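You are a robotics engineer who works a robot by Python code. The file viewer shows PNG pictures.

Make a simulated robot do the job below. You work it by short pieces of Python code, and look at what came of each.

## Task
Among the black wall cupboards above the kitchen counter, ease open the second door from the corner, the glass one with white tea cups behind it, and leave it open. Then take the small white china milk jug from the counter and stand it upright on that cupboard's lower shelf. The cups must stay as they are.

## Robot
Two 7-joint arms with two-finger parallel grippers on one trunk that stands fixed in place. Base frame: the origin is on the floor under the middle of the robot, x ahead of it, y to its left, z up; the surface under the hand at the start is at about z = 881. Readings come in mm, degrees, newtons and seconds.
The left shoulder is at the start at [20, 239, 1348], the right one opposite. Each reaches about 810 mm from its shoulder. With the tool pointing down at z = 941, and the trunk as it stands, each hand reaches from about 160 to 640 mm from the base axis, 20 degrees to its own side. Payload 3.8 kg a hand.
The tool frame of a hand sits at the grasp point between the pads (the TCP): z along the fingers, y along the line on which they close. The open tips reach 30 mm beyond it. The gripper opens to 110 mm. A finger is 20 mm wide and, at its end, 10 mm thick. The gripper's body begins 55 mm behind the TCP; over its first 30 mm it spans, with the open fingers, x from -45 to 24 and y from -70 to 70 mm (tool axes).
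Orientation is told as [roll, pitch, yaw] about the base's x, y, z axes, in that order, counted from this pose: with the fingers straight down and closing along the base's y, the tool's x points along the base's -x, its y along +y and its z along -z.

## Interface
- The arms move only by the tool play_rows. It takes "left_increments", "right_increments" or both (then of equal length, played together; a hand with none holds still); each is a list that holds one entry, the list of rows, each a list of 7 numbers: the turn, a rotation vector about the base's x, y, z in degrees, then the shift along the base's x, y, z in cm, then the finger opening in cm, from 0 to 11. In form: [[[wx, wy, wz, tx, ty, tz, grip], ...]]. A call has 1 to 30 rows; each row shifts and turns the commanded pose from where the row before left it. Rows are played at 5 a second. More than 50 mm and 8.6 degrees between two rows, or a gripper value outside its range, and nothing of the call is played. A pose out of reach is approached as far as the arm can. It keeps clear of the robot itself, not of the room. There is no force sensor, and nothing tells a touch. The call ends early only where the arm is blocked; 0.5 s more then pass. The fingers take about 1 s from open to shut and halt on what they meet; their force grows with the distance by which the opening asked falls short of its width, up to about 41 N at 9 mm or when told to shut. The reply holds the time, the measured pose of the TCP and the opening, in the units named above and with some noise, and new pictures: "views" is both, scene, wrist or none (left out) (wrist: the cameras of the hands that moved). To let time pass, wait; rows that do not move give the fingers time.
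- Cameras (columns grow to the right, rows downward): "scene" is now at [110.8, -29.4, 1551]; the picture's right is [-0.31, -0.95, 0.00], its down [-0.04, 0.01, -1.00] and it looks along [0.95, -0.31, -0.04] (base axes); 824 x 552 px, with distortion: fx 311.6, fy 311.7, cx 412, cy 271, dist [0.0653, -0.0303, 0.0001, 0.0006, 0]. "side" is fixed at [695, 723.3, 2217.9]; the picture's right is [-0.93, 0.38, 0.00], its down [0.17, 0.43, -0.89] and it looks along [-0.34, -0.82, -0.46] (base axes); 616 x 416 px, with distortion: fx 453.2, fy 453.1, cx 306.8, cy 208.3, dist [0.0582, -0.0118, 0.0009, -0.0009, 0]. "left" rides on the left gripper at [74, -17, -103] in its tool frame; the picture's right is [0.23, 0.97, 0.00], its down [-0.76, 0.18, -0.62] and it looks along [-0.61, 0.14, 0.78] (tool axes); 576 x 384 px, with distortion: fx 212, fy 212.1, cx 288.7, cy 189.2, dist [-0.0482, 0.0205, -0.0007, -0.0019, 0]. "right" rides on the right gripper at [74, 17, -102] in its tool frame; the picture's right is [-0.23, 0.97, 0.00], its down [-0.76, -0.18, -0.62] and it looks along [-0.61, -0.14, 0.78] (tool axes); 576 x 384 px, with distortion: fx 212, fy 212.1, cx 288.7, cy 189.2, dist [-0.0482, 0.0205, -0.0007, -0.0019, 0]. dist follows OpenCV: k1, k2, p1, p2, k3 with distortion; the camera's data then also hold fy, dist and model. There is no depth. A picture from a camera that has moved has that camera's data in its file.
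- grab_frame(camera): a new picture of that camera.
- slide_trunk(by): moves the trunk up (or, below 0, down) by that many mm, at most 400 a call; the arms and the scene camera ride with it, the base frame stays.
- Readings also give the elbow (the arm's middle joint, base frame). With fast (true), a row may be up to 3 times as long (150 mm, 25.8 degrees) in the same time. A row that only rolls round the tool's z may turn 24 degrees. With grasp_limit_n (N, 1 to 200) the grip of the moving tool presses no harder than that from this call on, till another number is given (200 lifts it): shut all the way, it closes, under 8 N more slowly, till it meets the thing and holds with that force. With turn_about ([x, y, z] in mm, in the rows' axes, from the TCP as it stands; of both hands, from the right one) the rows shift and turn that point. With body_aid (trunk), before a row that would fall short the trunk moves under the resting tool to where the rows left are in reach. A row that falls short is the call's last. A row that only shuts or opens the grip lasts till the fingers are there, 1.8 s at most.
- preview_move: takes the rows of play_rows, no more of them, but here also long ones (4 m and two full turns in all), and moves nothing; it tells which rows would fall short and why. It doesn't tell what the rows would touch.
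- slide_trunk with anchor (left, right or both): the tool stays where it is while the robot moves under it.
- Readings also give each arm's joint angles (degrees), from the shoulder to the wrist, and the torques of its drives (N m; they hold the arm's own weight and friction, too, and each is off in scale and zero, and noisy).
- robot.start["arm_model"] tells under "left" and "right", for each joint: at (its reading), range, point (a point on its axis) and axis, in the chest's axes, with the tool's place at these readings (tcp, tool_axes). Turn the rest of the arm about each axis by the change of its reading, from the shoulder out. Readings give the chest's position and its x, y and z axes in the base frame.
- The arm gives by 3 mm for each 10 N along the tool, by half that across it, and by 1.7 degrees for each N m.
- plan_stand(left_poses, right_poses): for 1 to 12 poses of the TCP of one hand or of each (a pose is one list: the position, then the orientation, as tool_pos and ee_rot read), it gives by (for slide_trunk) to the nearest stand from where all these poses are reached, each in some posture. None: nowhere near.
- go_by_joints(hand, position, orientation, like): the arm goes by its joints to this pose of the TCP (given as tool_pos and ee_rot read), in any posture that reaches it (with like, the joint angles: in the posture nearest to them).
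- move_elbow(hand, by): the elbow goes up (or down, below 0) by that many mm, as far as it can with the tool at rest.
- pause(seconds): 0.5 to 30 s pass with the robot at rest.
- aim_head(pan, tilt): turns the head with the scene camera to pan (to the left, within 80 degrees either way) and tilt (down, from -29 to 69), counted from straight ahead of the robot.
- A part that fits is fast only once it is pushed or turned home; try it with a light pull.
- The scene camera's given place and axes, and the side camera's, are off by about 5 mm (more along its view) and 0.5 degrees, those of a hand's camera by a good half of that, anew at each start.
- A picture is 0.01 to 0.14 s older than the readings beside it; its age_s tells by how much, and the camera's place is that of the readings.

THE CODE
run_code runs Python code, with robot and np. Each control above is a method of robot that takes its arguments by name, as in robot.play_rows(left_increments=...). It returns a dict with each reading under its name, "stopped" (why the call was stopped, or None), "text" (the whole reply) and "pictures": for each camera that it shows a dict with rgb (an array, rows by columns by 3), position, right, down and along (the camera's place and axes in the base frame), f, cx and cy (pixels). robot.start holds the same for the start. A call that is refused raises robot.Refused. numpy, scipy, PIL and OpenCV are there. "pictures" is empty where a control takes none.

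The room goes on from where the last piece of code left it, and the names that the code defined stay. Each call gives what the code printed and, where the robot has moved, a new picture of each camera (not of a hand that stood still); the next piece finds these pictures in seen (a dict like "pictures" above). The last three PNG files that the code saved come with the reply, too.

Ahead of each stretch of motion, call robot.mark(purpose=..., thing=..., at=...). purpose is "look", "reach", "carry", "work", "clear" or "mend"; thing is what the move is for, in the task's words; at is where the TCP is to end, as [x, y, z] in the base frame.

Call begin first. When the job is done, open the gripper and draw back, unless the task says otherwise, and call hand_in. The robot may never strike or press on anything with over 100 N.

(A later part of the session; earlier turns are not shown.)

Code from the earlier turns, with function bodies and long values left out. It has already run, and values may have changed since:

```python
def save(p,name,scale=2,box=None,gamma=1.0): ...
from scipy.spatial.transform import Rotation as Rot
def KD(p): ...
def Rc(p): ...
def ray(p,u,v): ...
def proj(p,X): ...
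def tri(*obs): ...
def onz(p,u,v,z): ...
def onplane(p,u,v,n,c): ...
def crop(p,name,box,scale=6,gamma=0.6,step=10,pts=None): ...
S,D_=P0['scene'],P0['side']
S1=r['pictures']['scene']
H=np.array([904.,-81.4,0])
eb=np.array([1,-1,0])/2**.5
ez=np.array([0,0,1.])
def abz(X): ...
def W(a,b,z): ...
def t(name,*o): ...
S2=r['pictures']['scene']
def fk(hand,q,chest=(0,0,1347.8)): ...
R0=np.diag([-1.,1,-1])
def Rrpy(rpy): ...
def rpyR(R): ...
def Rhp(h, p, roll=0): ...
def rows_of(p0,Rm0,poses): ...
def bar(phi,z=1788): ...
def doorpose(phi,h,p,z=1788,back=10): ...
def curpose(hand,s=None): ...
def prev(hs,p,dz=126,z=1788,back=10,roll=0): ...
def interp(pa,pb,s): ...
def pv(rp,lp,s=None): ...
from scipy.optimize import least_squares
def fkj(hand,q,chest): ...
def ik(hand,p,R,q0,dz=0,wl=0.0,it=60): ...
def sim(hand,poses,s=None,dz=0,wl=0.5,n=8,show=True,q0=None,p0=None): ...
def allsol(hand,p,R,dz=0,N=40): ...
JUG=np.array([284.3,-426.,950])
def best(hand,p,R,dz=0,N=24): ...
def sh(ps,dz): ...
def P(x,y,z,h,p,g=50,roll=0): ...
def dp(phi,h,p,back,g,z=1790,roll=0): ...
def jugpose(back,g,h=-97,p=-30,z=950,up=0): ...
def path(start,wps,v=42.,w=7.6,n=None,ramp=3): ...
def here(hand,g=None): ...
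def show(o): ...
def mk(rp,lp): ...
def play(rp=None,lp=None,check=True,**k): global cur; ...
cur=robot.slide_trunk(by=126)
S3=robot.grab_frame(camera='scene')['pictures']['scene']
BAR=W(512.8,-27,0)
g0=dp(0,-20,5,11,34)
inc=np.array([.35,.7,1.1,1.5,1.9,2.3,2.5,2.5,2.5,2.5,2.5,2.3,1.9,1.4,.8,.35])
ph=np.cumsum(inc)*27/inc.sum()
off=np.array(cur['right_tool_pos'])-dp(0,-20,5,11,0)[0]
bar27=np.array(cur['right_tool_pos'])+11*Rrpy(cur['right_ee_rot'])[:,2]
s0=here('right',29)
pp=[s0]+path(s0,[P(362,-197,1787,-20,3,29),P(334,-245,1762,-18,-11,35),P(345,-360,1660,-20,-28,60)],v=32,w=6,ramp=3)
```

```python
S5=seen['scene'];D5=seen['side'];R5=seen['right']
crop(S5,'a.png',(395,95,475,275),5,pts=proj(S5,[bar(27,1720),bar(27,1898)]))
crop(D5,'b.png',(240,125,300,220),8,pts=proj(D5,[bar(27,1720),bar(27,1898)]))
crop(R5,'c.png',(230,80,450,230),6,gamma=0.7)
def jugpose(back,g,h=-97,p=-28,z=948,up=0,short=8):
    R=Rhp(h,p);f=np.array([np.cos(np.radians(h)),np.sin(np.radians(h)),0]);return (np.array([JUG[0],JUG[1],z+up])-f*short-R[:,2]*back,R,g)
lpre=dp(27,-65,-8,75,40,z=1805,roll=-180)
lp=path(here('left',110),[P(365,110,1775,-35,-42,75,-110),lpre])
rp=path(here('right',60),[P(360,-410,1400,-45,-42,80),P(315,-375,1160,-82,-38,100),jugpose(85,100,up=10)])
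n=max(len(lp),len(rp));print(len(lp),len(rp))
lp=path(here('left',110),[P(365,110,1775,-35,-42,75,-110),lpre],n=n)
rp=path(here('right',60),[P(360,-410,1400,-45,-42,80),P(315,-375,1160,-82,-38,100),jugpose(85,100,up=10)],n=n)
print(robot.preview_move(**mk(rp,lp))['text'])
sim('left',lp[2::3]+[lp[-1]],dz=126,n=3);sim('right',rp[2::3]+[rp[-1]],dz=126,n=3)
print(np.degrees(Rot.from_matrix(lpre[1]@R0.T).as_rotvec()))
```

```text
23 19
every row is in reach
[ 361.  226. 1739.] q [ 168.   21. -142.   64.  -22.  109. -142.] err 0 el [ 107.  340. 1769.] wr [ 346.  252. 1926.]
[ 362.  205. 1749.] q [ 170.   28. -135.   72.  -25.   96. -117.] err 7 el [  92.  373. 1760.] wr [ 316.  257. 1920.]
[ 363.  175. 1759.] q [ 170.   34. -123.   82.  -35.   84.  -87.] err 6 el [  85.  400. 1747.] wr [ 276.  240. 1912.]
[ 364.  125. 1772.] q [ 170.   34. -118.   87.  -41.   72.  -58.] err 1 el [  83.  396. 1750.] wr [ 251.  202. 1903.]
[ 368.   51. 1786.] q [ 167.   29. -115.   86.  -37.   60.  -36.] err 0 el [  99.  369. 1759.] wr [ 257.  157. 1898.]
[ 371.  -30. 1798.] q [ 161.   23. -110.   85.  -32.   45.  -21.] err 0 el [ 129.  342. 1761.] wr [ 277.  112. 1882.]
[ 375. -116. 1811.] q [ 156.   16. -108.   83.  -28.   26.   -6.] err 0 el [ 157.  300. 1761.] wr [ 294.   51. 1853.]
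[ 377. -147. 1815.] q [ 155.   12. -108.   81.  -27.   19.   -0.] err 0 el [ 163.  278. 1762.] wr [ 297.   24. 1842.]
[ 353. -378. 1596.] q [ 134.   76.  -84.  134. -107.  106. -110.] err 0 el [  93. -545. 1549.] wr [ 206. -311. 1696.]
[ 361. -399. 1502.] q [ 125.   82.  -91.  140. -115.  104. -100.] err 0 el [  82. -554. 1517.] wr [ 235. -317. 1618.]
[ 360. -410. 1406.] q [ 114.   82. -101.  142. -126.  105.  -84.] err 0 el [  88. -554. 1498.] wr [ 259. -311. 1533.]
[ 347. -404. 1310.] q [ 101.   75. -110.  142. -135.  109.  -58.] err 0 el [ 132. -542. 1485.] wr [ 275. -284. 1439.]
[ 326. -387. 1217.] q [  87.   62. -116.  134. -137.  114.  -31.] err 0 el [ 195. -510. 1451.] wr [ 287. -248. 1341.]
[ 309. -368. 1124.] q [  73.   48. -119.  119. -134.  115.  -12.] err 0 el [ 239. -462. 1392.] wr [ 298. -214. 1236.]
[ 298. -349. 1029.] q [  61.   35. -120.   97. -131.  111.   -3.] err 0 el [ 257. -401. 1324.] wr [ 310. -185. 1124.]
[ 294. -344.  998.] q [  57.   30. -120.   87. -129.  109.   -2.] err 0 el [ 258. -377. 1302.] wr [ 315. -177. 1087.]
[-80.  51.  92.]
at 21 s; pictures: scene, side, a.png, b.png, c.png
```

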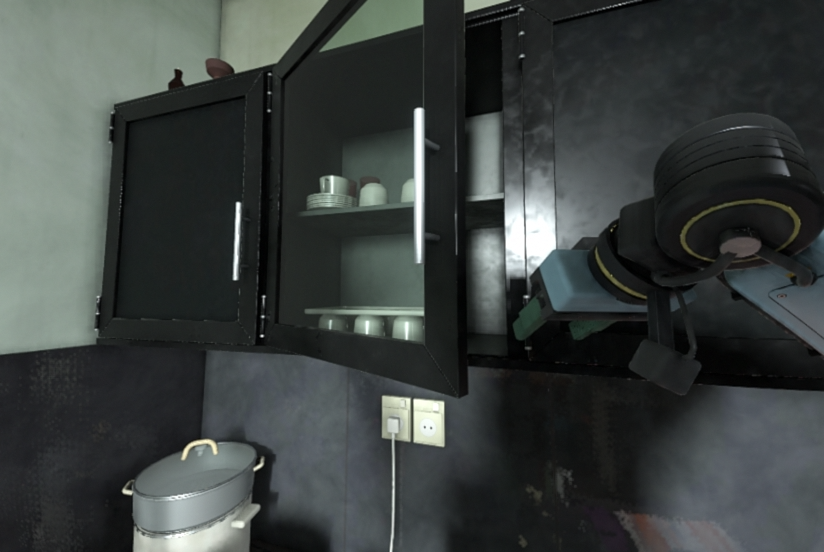

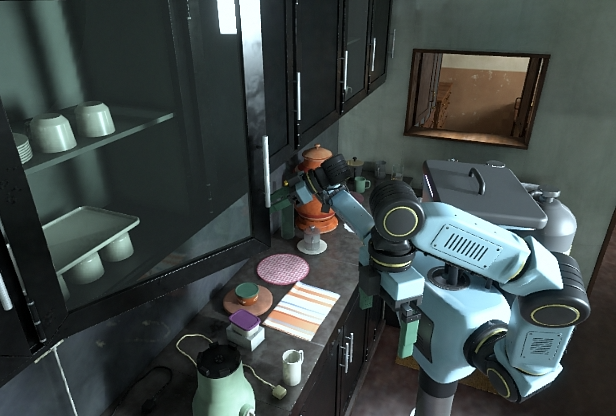

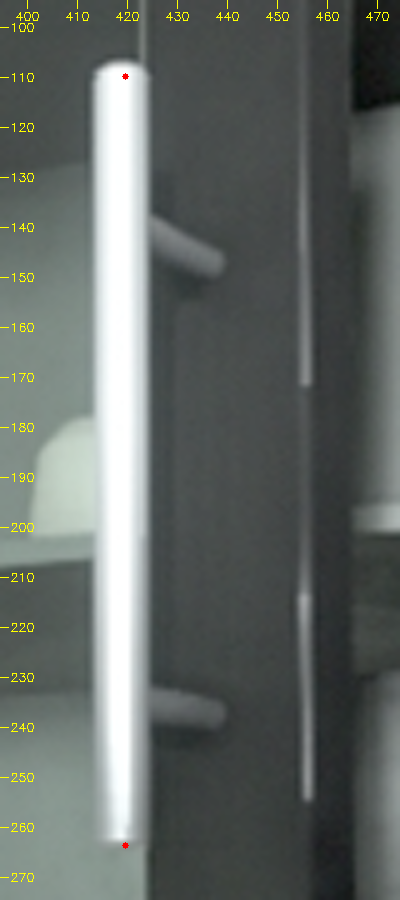

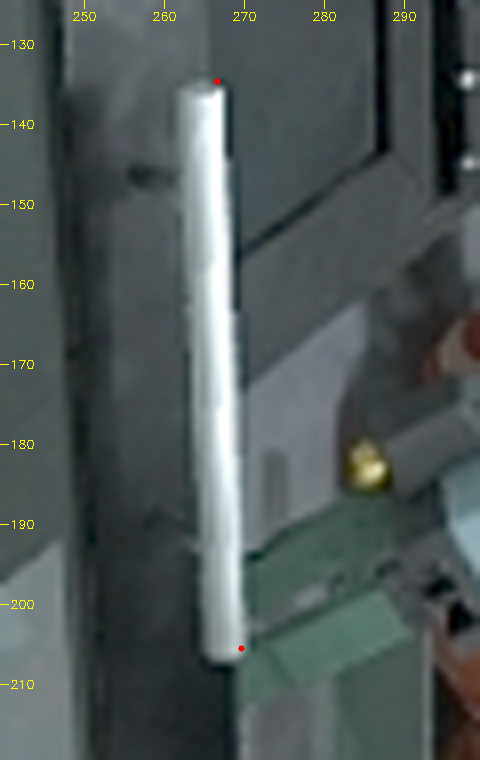

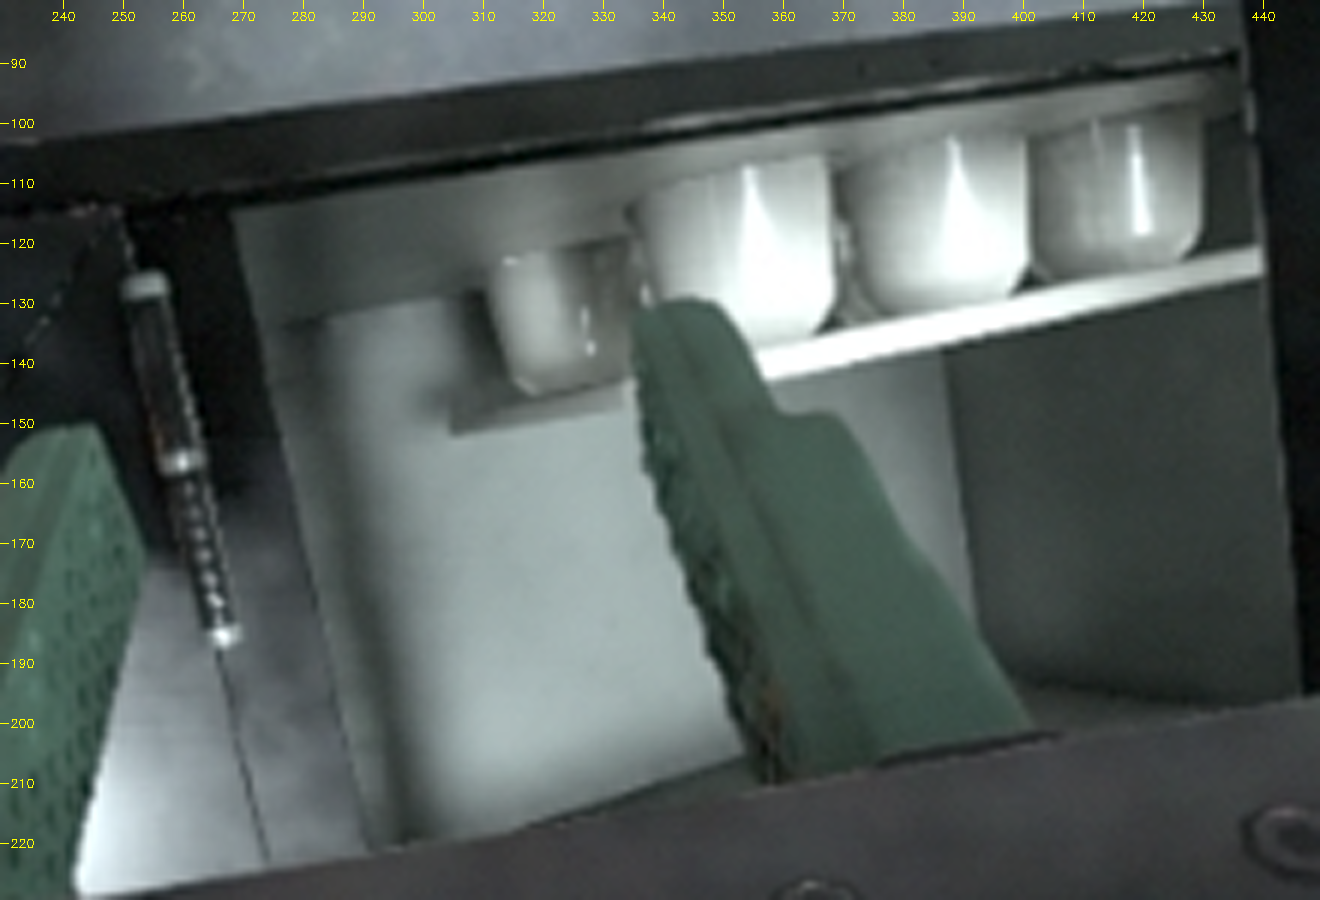

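```python
print(tri((S5,418.8,108.5),(D5,264.7,135.3)),tri((S5,418.7,263.3),(D5,267.5,206.5)),bar(27))
robot.mark(purpose='reach',thing='handle of the glass door (left hand); milk jug (right hand)',at=list(lpre[0]))
o=play(rp,lp)
L1=o['pictures'].get('left') if o else None
```

```text
(array([ 411.3, -214.1, 1898.9]), [2.2, 2.2]) (array([ 413.1, -215.1, 1719.6]), [1.3, 1.3]) [ 408.  -214.2 1788. ]
stopped None t 25.6
left [377.5, -146.8, 1815.1] h -65.3 p -7.8 open 40.7 q [148.3, 13.5, -97.9, 81.4, -49.7, 22.9, 14.8] tau [9.94, 4.02, 3.82, -4.91, -0.29, -0.88, 0.02] el [190.3, 284.6, 1746.7]
right [290.9, -345.0, 1000.9] h -97.4 p -28.1 open 100.3 q [59.0, 29.4, -122.9, 88.3, -126.5, 108.1, -0.3] tau [8.24, 3.22, 1.81, 1.53, -0.26, 1.08, 0.26] el [262.7, -375.4, 1308.8]
chest [1.1, -0.1, 1473.5]
at 26 s; pictures: scene, right, left, side
```

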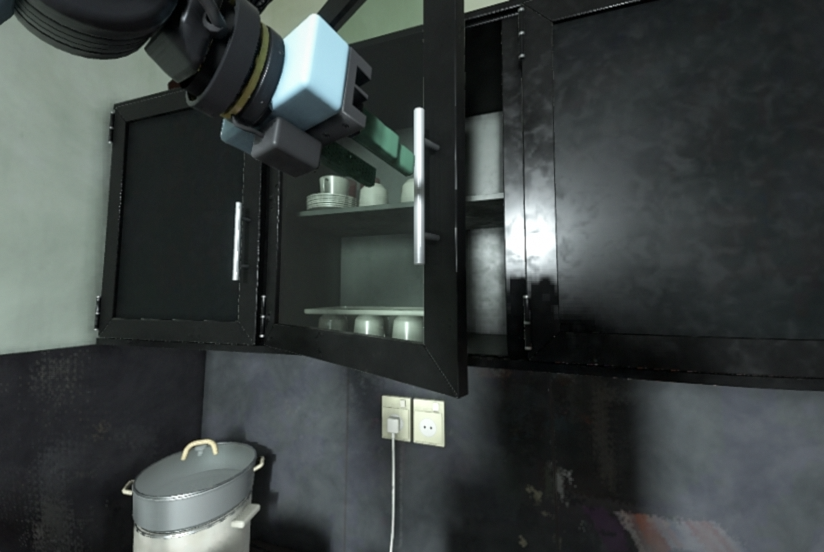

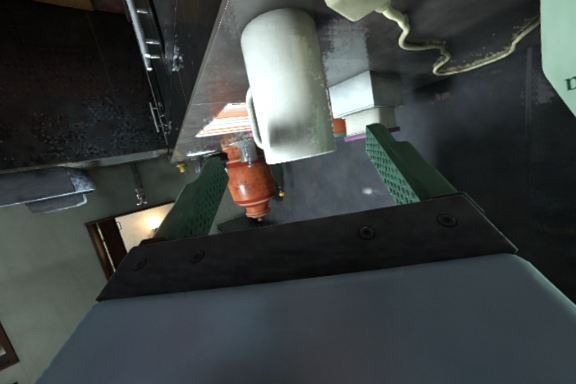

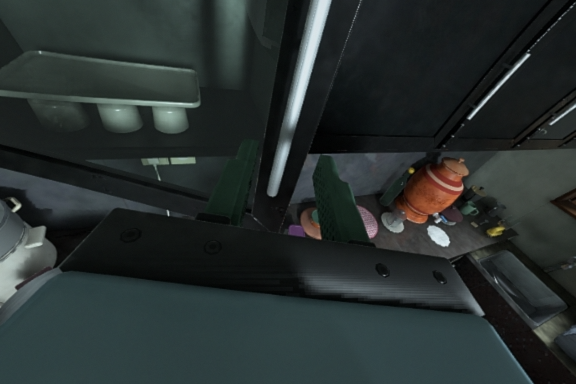

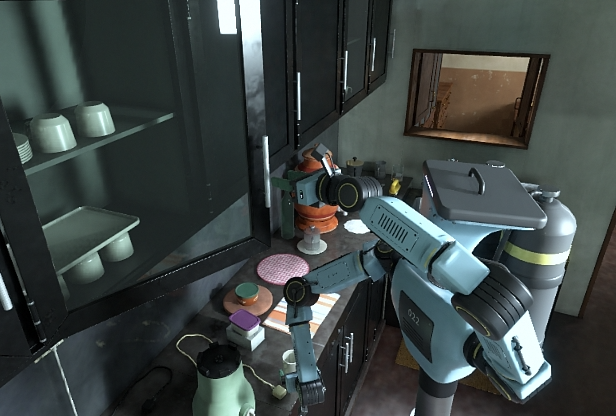

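```python
L1=seen['left'];R6=seen['right'];S6=seen['scene'];D6=seen['side']
B27=np.array([411.5,-214.5,0])
crop(L1,'a.png',(230,0,360,230),5,pts=proj(L1,[B27+ez*z for z in (1720,1760,1805,1850,1880)]))
crop(L1,'b.png',(0,20,300,200),5,gamma=0.45)
print(np.linalg.norm((BAR-H)[:2]),np.linalg.norm((B27-H)[:2]))
# hinge from many views
print(tri((S,331,204.5),(D_,30.3,302.7),(S3,262.8,295.5),(S2,742.5,62.5)))
print(tri((S,331.7,242.5),(D_,42.8,340.3),(S3,261.3,335.7),(S2,728.5,121)))
crop(R6,'c.png',(200,0,400,180),6,gamma=1)
```

```text
513.5103114836156 510.1684623729695
(array([ 903.6,  -82.3, 1683.2]), [1.0, 1.9, 3.0, 5.7])
(array([ 904.2,  -83. , 1592.9]), [2.6, 1.8, 3.7, 7.4])
at 26 s; pictures: a.png, b.png, c.png
```

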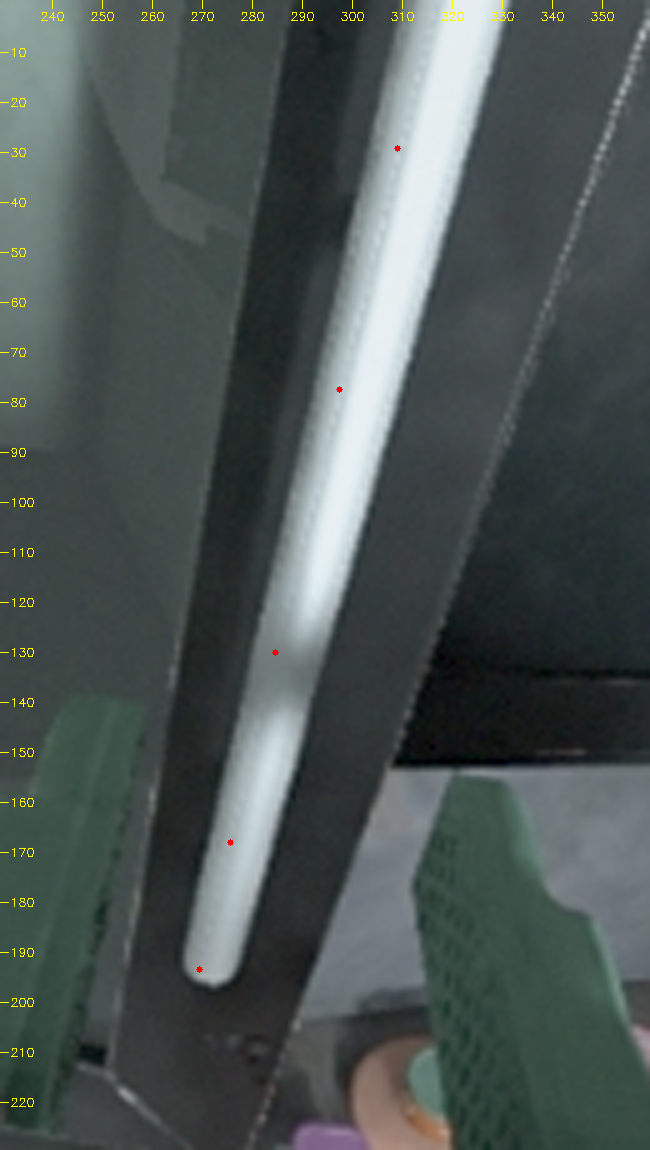

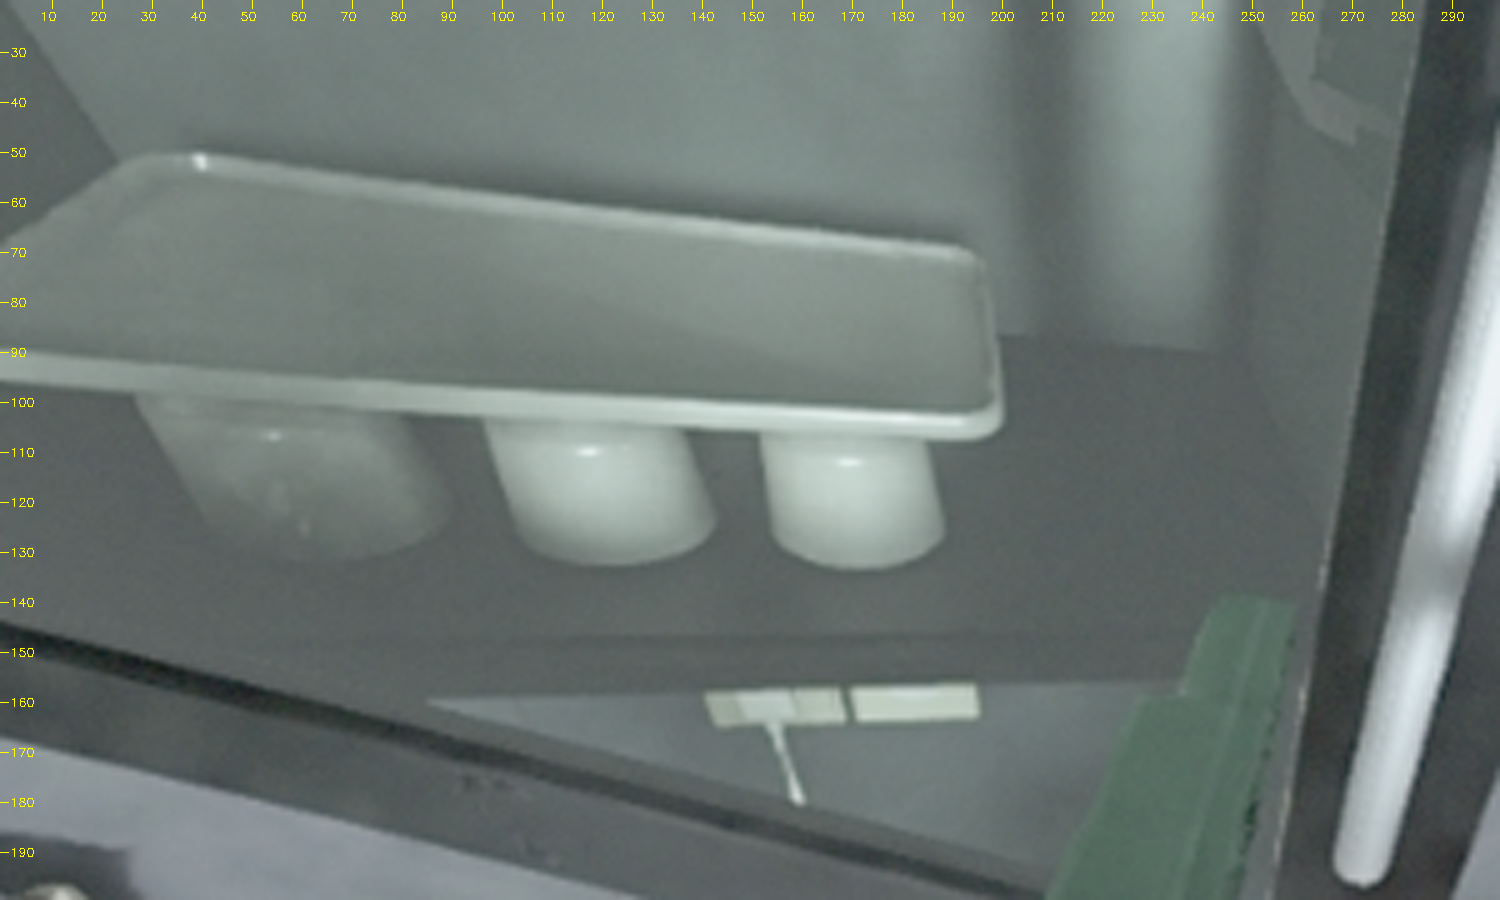

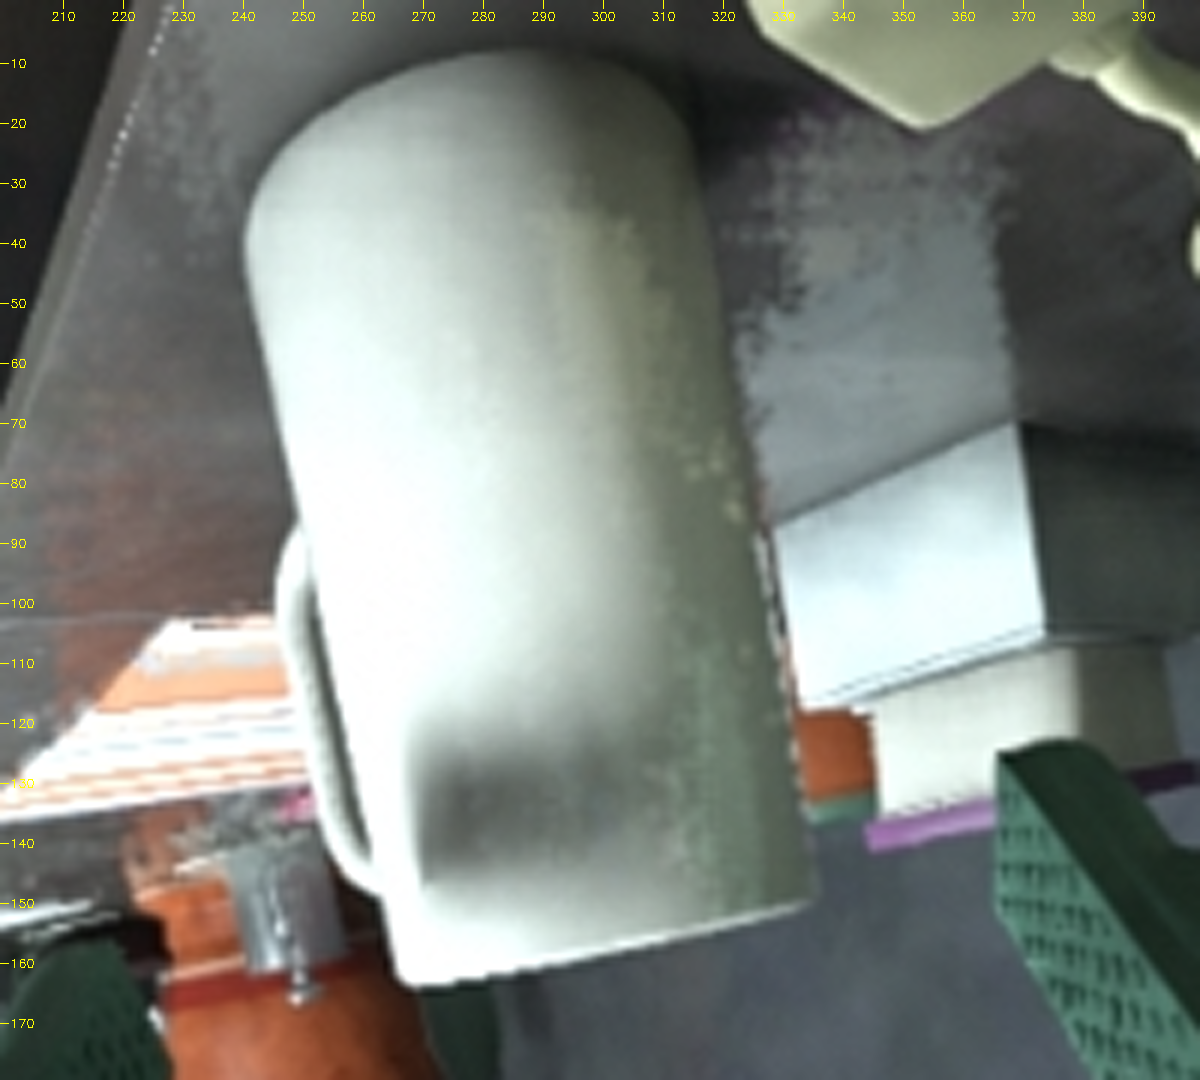

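```python
B27=np.array([409.6,-215.,1805]);RL=Rhp(-65,-8,-180)
g1=(B27-10*RL[:,2],RL,36)
robot.mark(purpose='reach',thing='handle of the glass door',at=list(g1[0]))
lp=path(here('left',40),[g1],v=24,ramp=2)+[(g1[0],RL,0)]
o=play(None,lp,grasp_limit_n=18)
```

```text
stopped None t 28.2
left [404.3, -204.8, 1807.2] h -64.7 p -8.2 open 11.7 q [144.3, 2.4, -97.1, 68.6, -50.0, 24.0, 12.6] tau [11.26, 5.92, 3.85, -4.77, -0.22, -0.8, 0.07] el [209.0, 222.5, 1735.0]
right [291.0, -345.0, 1001.3] h -97.3 p -28.2 open 100.3 q [59.1, 29.5, -122.9, 88.4, -126.5, 108.1, -0.3] tau [8.1, 2.66, 1.86, 1.24, -0.2, 1.03, 0.24] el [262.7, -375.4, 1308.8]
chest [1.0, -0.0, 1473.5]
at 28 s; pictures: scene, left, side
```

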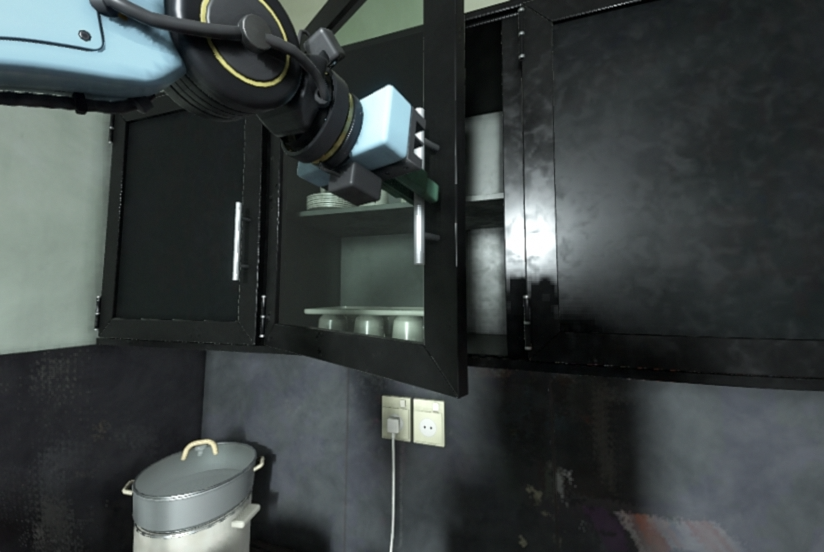

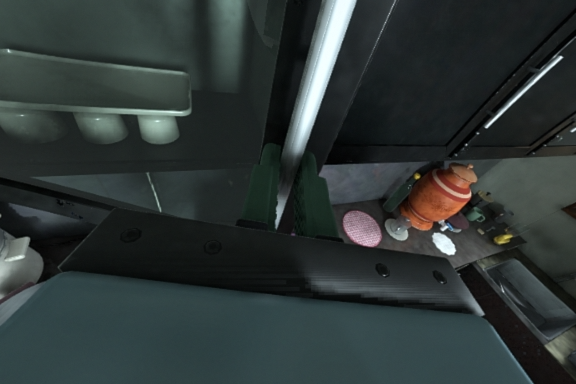

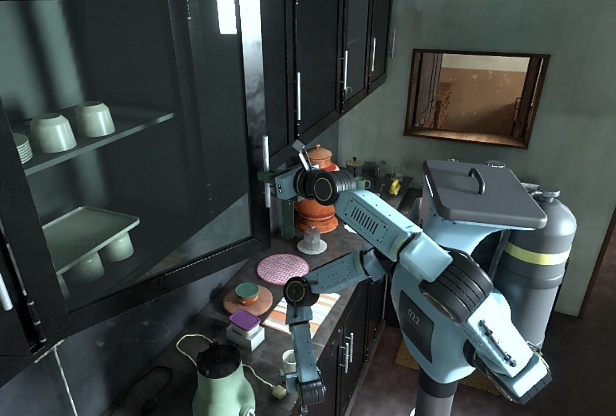

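```python
L2=seen['left']
p0,Rm=curpose('left');b0=p0+10*Rm[:,2]
inc=np.array([.5,1.1,1.8,2.4]+[2.9]*16+[2.4,1.8,1.2,.7,.3]);ph=np.cumsum(inc)*56/inc.sum()
lp=[]
for f in ph:
    b=H+Rot.from_euler('z',-f,degrees=True).apply(b0-H)
    lp.append((b-10*Rm[:,2],Rm,0))
print(lp[-1][0],len(lp))
robot.mark(purpose='work',thing='glass cupboard door',at=list(lp[-1][0]))
o=play(None,lp)
```

```text
[ 513.   264.3 1807.2] 25
stopped None t 33.5
left [512.6, 264.8, 1806.9] h -65.2 p -8.4 open 11.7 q [126.2, 44.4, -78.9, 52.3, -32.8, 72.3, -37.6] tau [13.98, -5.32, 4.96, 0.16, 0.74, -1.48, 0.1] el [217.6, 445.0, 1624.9]
right [291.6, -344.3, 1001.5] h -97.2 p -28.1 open 100.3 q [59.1, 29.5, -122.9, 88.4, -126.5, 108.1, -0.3] tau [8.0, 2.71, 1.84, 1.35, -0.19, 1.03, 0.23] el [262.7, -375.4, 1308.8]
chest [0.8, 0.6, 1473.5]
at 34 s; pictures: scene, left, side
```

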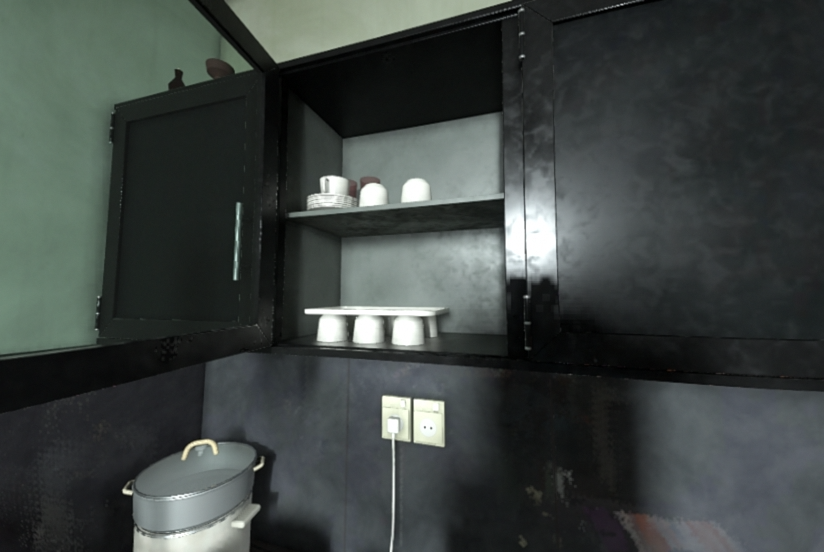

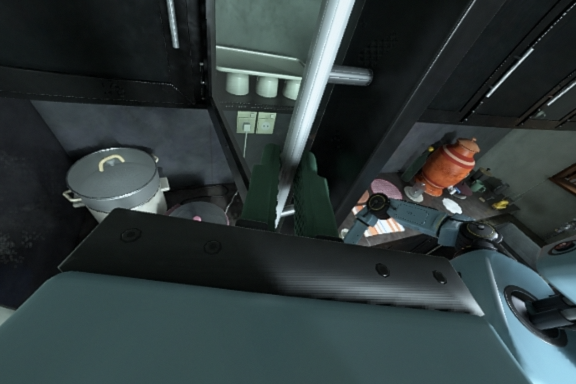

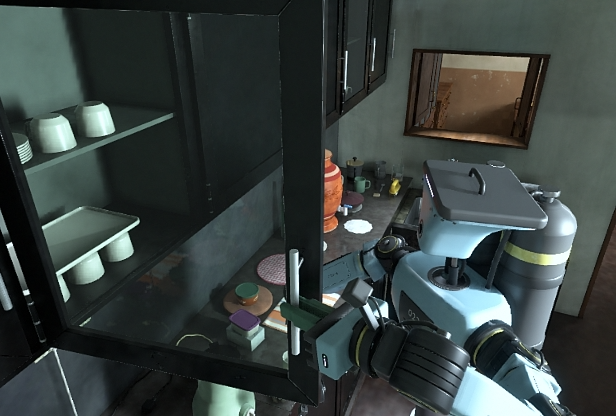

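```python
S7=seen['scene'];D7=seen['side']
s0=here('left',28)
zt=s0[1][:,2]
lp=[s0]+path(s0,[(s0[0]-zt*48,s0[1],28),P(385,385,1745,-52,-8,40,-180)],v=32,w=6,ramp=3)
for p in lp: print(np.round(p[0]),np.round(p[0]+30*p[1][:,2]),round(p[2]))
robot.mark(purpose='clear',thing='handle of the glass door',at=list(lp[-1][0]))
o=play(None,lp)
crop(S7,'a.png',(400,280,560,375),9,gamma=0.5)
crop(D7,'b.png',(60,170,240,300),7,gamma=0.5)
```

```text
[ 513.  265. 1807.] [ 525.  238. 1803.] 28
[ 509.  274. 1809.] [ 522.  247. 1805.] 28
[ 502.  291. 1812.] [ 514.  264. 1808.] 28
[ 487.  316. 1813.] [ 500.  289. 1809.] 29
[ 469.  337. 1807.] [ 482.  310. 1802.] 31
[ 448.  353. 1794.] [ 463.  327. 1790.] 34
[ 427.  365. 1779.] [ 443.  340. 1775.] 36
[ 406.  376. 1762.] [ 423.  351. 1758.] 38
[ 392.  382. 1751.] [ 410.  358. 1747.] 39
[ 385.  385. 1745.] [ 403.  362. 1741.] 40
stopped None t 36.6
left [383.7, 383.3, 1744.8] h -51.6 p -7.6 open 39.9 q [131.5, 79.4, -79.7, 89.0, -40.0, 66.4, -24.2] tau [7.13, -8.35, 4.66, -0.97, 0.28, -0.71, 0.03] el [79.8, 549.2, 1539.2]
right [291.6, -344.7, 1001.3] h -97.3 p -28.2 open 100.3 q [59.1, 29.5, -122.9, 88.4, -126.5, 108.1, -0.3] tau [7.99, 2.3, 1.87, 1.22, -0.21, 1.01, 0.24] el [262.7, -375.4, 1308.8]
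chest [0.8, -0.0, 1473.5]
at 37 s; pictures: scene, left, side, a.png, b.png
```

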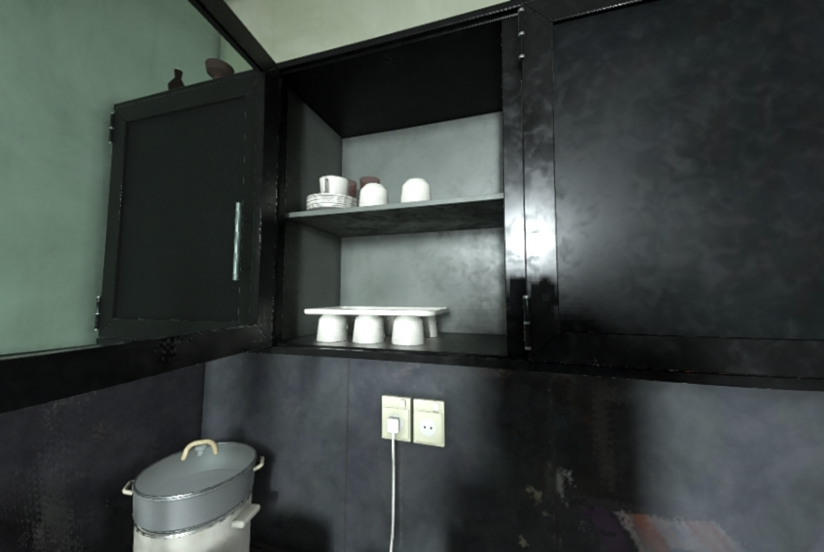

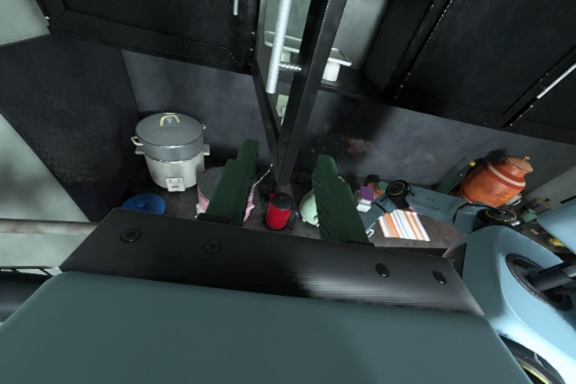

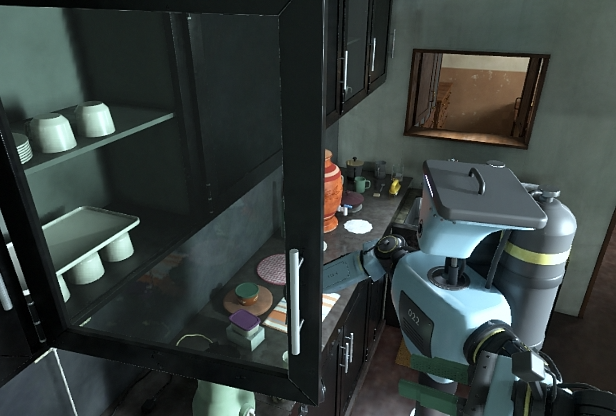

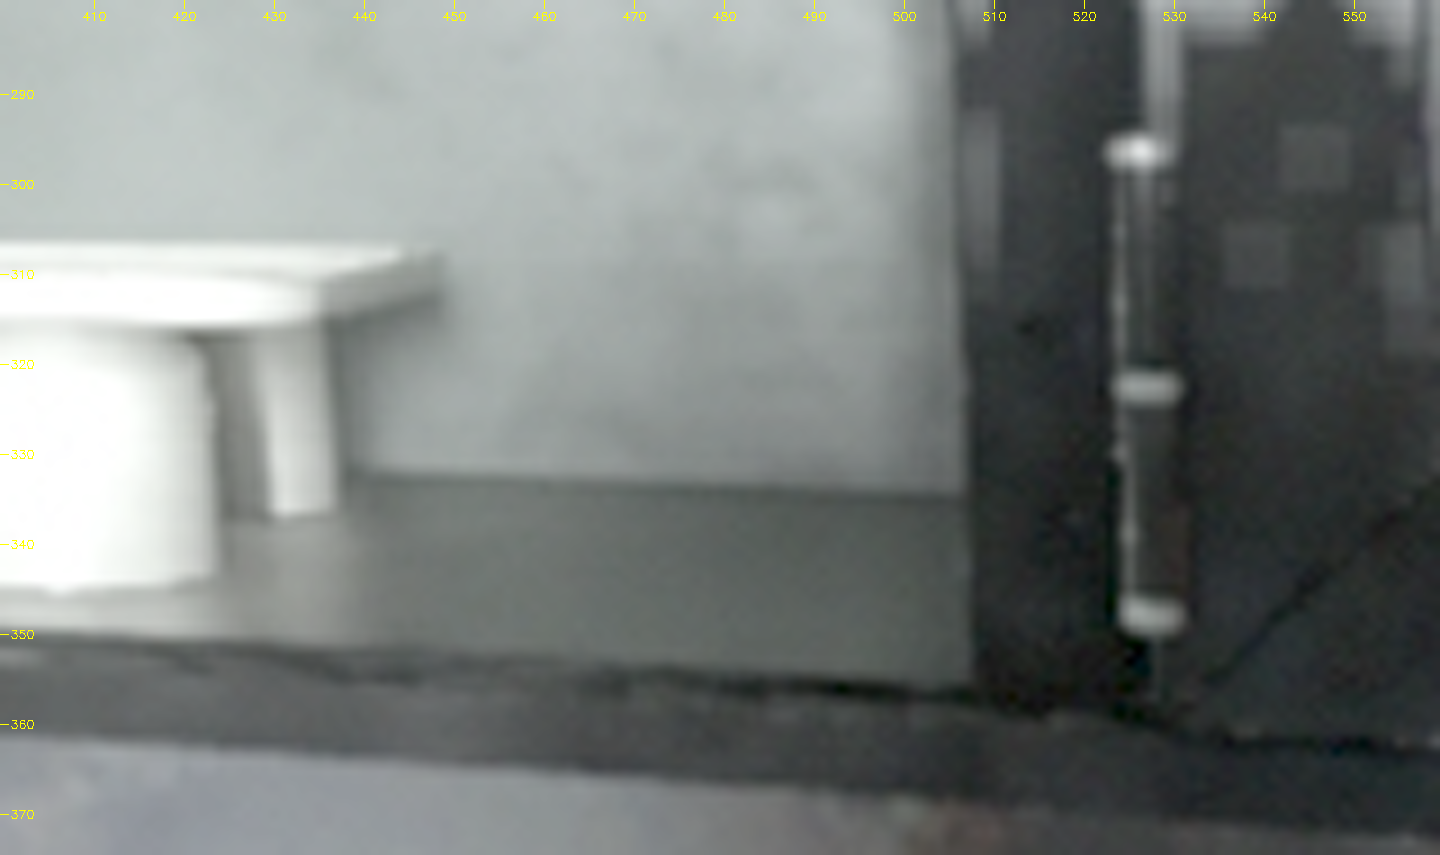

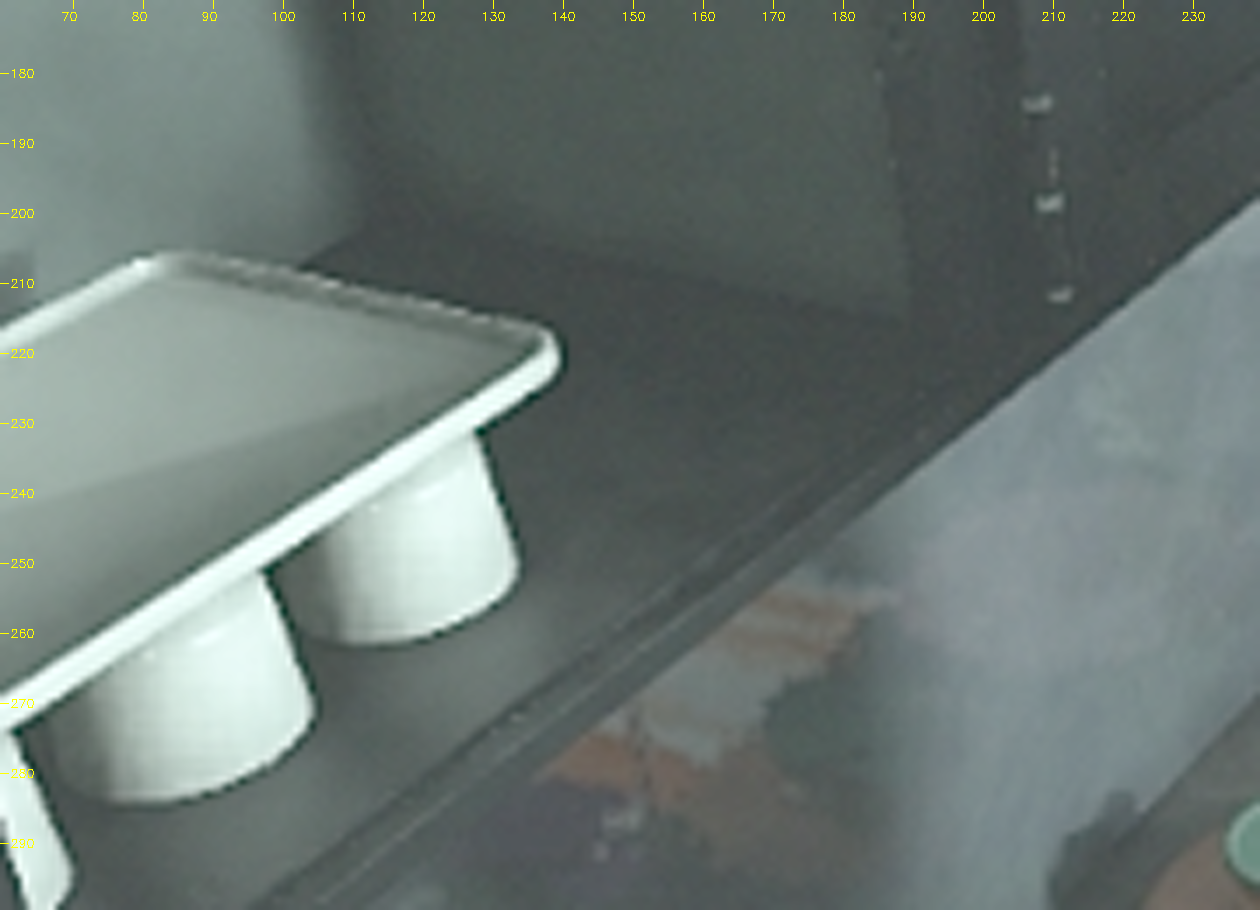

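```python
def line_bz(*obs):
    A=[];b=[]
    for p,u,v in obs:
        o,d=ray(p,u,v);o=abz(o)[1:];d=np.array([d@eb,d[2]]);n=np.array([-d[1],d[0]]);n/=np.linalg.norm(n);A.append(n);b.append(n@o)
    A=np.array(A);b=np.array(b);x=np.linalg.lstsq(A,b,rcond=None)[0];return x,A@x-b
print('front',line_bz((S7,507,355.5),(S7,400,349),(R5,269,114.7),(R5,380,99),(L1,150,146.7),(D7,155,252.5)))
print('back',line_bz((S7,470,332.7),(S7,505,334.3),(L1,220,88),(R5,292,131.5),(D7,106,205.5)))
print('cup front',line_bz((S7,406,345.3),(R5,355,106.7),(L1,171,133.3),(D7,122,260)))
print('bottom',line_bz((S7,500,367),(R5,300,95),(L1,220,156),(D7,180,244),(S,500,258)))
t('stile',(S7,507.5,355.5),(R5,268.7,114.7))
print('wall',abz(onz(D7,189,215,1574)),abz(onz(D7,130,205,1574)))
print('stile',abz(onplane(S7,507,340,eb,eb@H+30)),abz(onplane(R5,277,150,eb,eb@H+30)))
t('tray FR',(S7,433,313),(D7,138,221),(L1,198,104))
t('tray BR',(S7,448,309),(D7,84,206.5),(L1,194,70.5))
t('hinge3 bot',(S7,527.5,347.7),(R5,254,127),(D7,211,211.7))
t('hinge3 top',(S7,526,296.3),(R5,267,185.5),(D7,207.7,184.3))
# jug from wrist picture
def circ(c,r,z): a=np.linspace(0,2*np.pi,24,endpoint=False);return np.c_[c[0]+r*np.cos(a),c[1]+r*np.sin(a),np.full(24,z)]
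crop(R6,'a.png',(200,0,400,180),6,gamma=1,pts=proj(R6,np.vstack([circ(JUG,34.5,983),circ(JUG,33,884),circ(JUG,34.5,930)])))
print(R6['position'])
```

```text
front (array([  31.4, 1573.1]), array([ 2.3,  2.2, -1.8, -2.7, -0.3,  0.3]))
back (array([ 348.7, 1573.1]), array([ 2.2,  2.5, -2.6, -3.6,  1.6]))
cup front (array([  85.1, 1572. ]), array([ 2.2, -2.2,  0.2, -0.2]))
bottom (array([  19.4, 1552.3]), array([ 0.8, -1.1,  0.7, -0.5,  0.1]))
stile [ 536.1 -468.4 1576.2] [ 533.8   13.5 1576.2] [2.1, 2.1]
wall [ 550.1   72.3 1574. ] [ 535.2  279.3 1574. ]
stile [ 533.6   30.  1599.5] [ 528.    30.  1633.7]
tray FR [ 707.2 -414.8 1641.5] [ 374.9   96.6 1641.5] [1.2, 3.2, 2.3]
tray BR [ 836.7 -543.8 1645.5] [ 374.5  279.4 1645.5] [3.1, 2.1, 4.7]
hinge3 bot [ 506.  -482.6 1593. ] [ 565.2    2.2 1593. ] [2.7, 2.5, 1.1]
hinge3 top [ 506.2 -483.2 1682.3] [ 565.4    2.8 1682.3] [2.6, 2.3, 1.9]
[ 326.9 -221.9  982.4]
at 37 s; pictures: a.png
```

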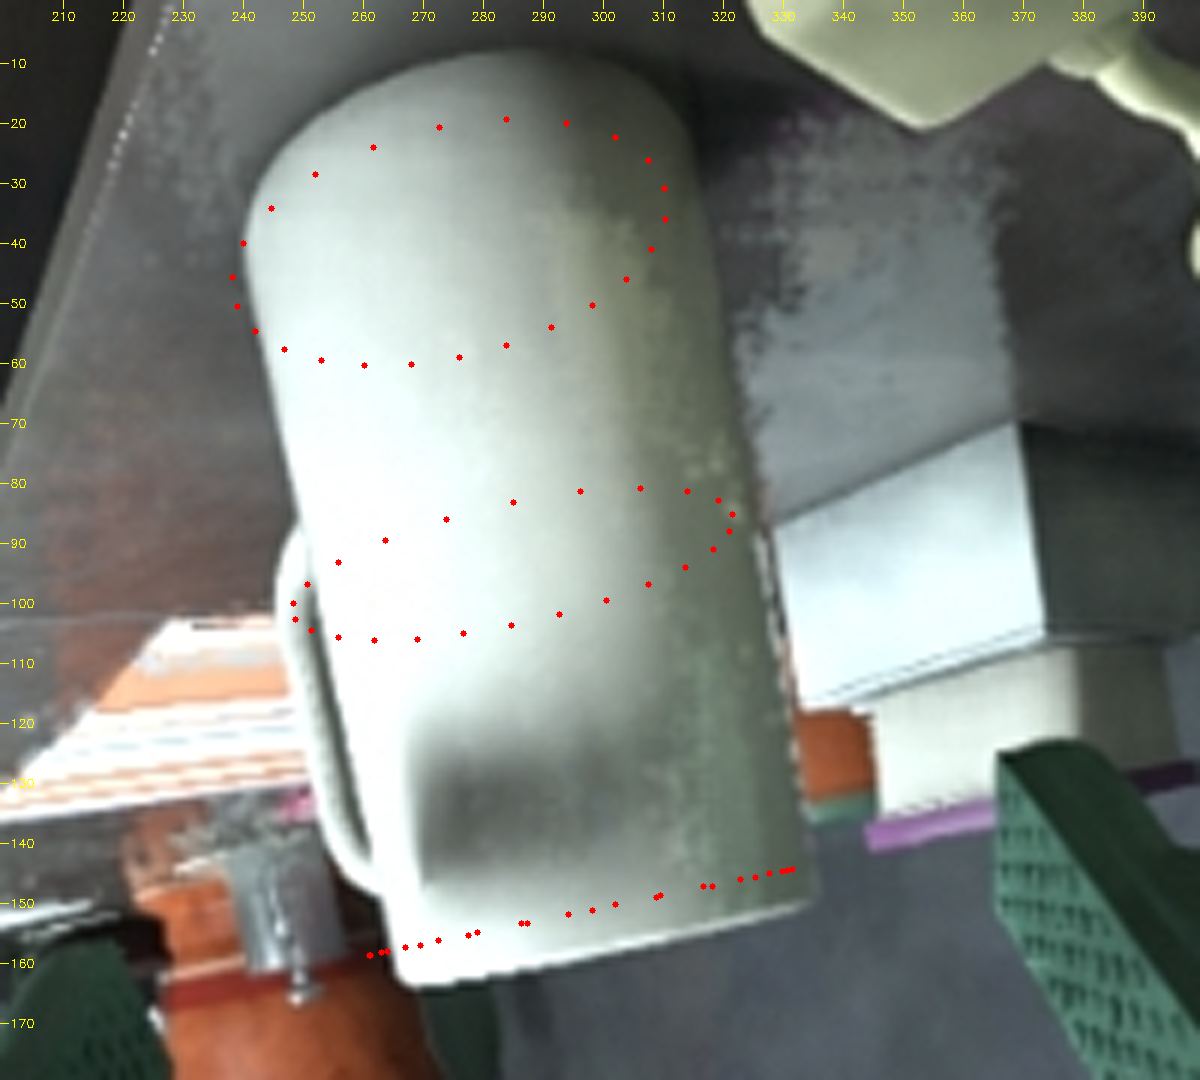

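```python
def dist_axis(p,u,v,c):
    o,d=ray(p,u,v);n=np.array([-d[1],d[0]]);n/=np.linalg.norm(n);return abs(n@(c-o[:2]))
def res(x):
    c=x[:2];r,zt,rb=x[2:5];e=[]
    for uv in [(241,48),(245,67),(256,116),(265.5,160),(316,28),(321,60),(328.5,105),(335.5,147)]: e.append(dist_axis(R6,*uv,c)-r)
    for uv in [(288,7.5),(262,13.8),(303,11),(250,21.5)]: e.append(0.7*(np.linalg.norm(onz(R6,*uv,882.5)[:2]-c)-rb))
    e.append(rb-(r-1.5))
    o,d=ray(R6,300,158.3);dd=np.linalg.norm(o[:2]-c)-r;e.append(o[2]+d[2]/np.linalg.norm(d[:2])*dd-zt)
    for uv in [(421.2,318),(455,320),(438,306),(438.5,332.5)]: e.append(0.3*(np.linalg.norm(onz(S1,*uv,zt)[:2]-c)-r))
    for uv in [(282,356.5),(300.6,356.5),(291.3,349.2),(291.3,363.8)]: e.append(0.12*(np.linalg.norm(onz(D_,*uv,zt)[:2]-c)-r))
    return e
f=least_squares(res,[286,-422,34.5,988,33]);print(f.x,np.round(f.fun,1))
print('handle',tri((S1,468,329),(R6,256,138)),tri((S1,465.5,343),(R6,248,95)))
print('plug',onz(R6,353,21,906),onz(R6,325,3,906))
```

```text
[ 289.3 -418.6   33.1  988.6   33. ] [-0.3 -0.2 -0.5 -0.5  0.2 -0.2 -0.3 -0.3  1.1  0.6  0.2  0.1  1.4 -0.
 -1.9  2.6  0.2  1.1 -0.1  0.3  0.7 -0.3]
handle (array([ 232. , -460.8,  957.7]), [1.5, 1.5]) (array([ 232.5, -461.9,  908.1]), [2.4, 2.4])
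plug [ 347.8 -386.2  906. ] [ 331.  -357.3  906. ]
at 37 s; pictures: none, as the robot has not moved
```

```python
JUG=np.array([288.6,-420.3,950])
gj=jugpose(0,92,z=950,short=6)
robot.mark(purpose='reach',thing='small white china milk jug',at=list(gj[0]))
rp=path(here('right',100),[jugpose(35,98,z=950,short=6),gj],v=22,ramp=2)+[(gj[0],gj[1],0)]
print(gj[0])
o=play(rp,None,grasp_limit_n=25)
```

```text
[ 289.3 -414.3  950. ]
stopped None t 39.2
left [384.0, 383.2, 1744.8] h -51.6 p -7.6 open 39.9 q [131.5, 79.3, -79.7, 89.0, -40.0, 66.4, -24.2] tau [6.79, -8.26, 4.84, -0.59, 0.28, -0.76, 0.06] el [83.7, 548.6, 1535.0]
right [293.3, -412.9, 948.5] h -97.2 p -27.8 open 67.5 q [54.5, 31.4, -126.4, 75.8, -131.5, 96.0, -6.0] tau [7.8, 4.04, 1.32, -0.28, -0.22, 1.02, 0.2] el [244.4, -387.5, 1291.1]
chest [1.0, -0.0, 1473.5]
at 39 s; pictures: scene, right, side
```

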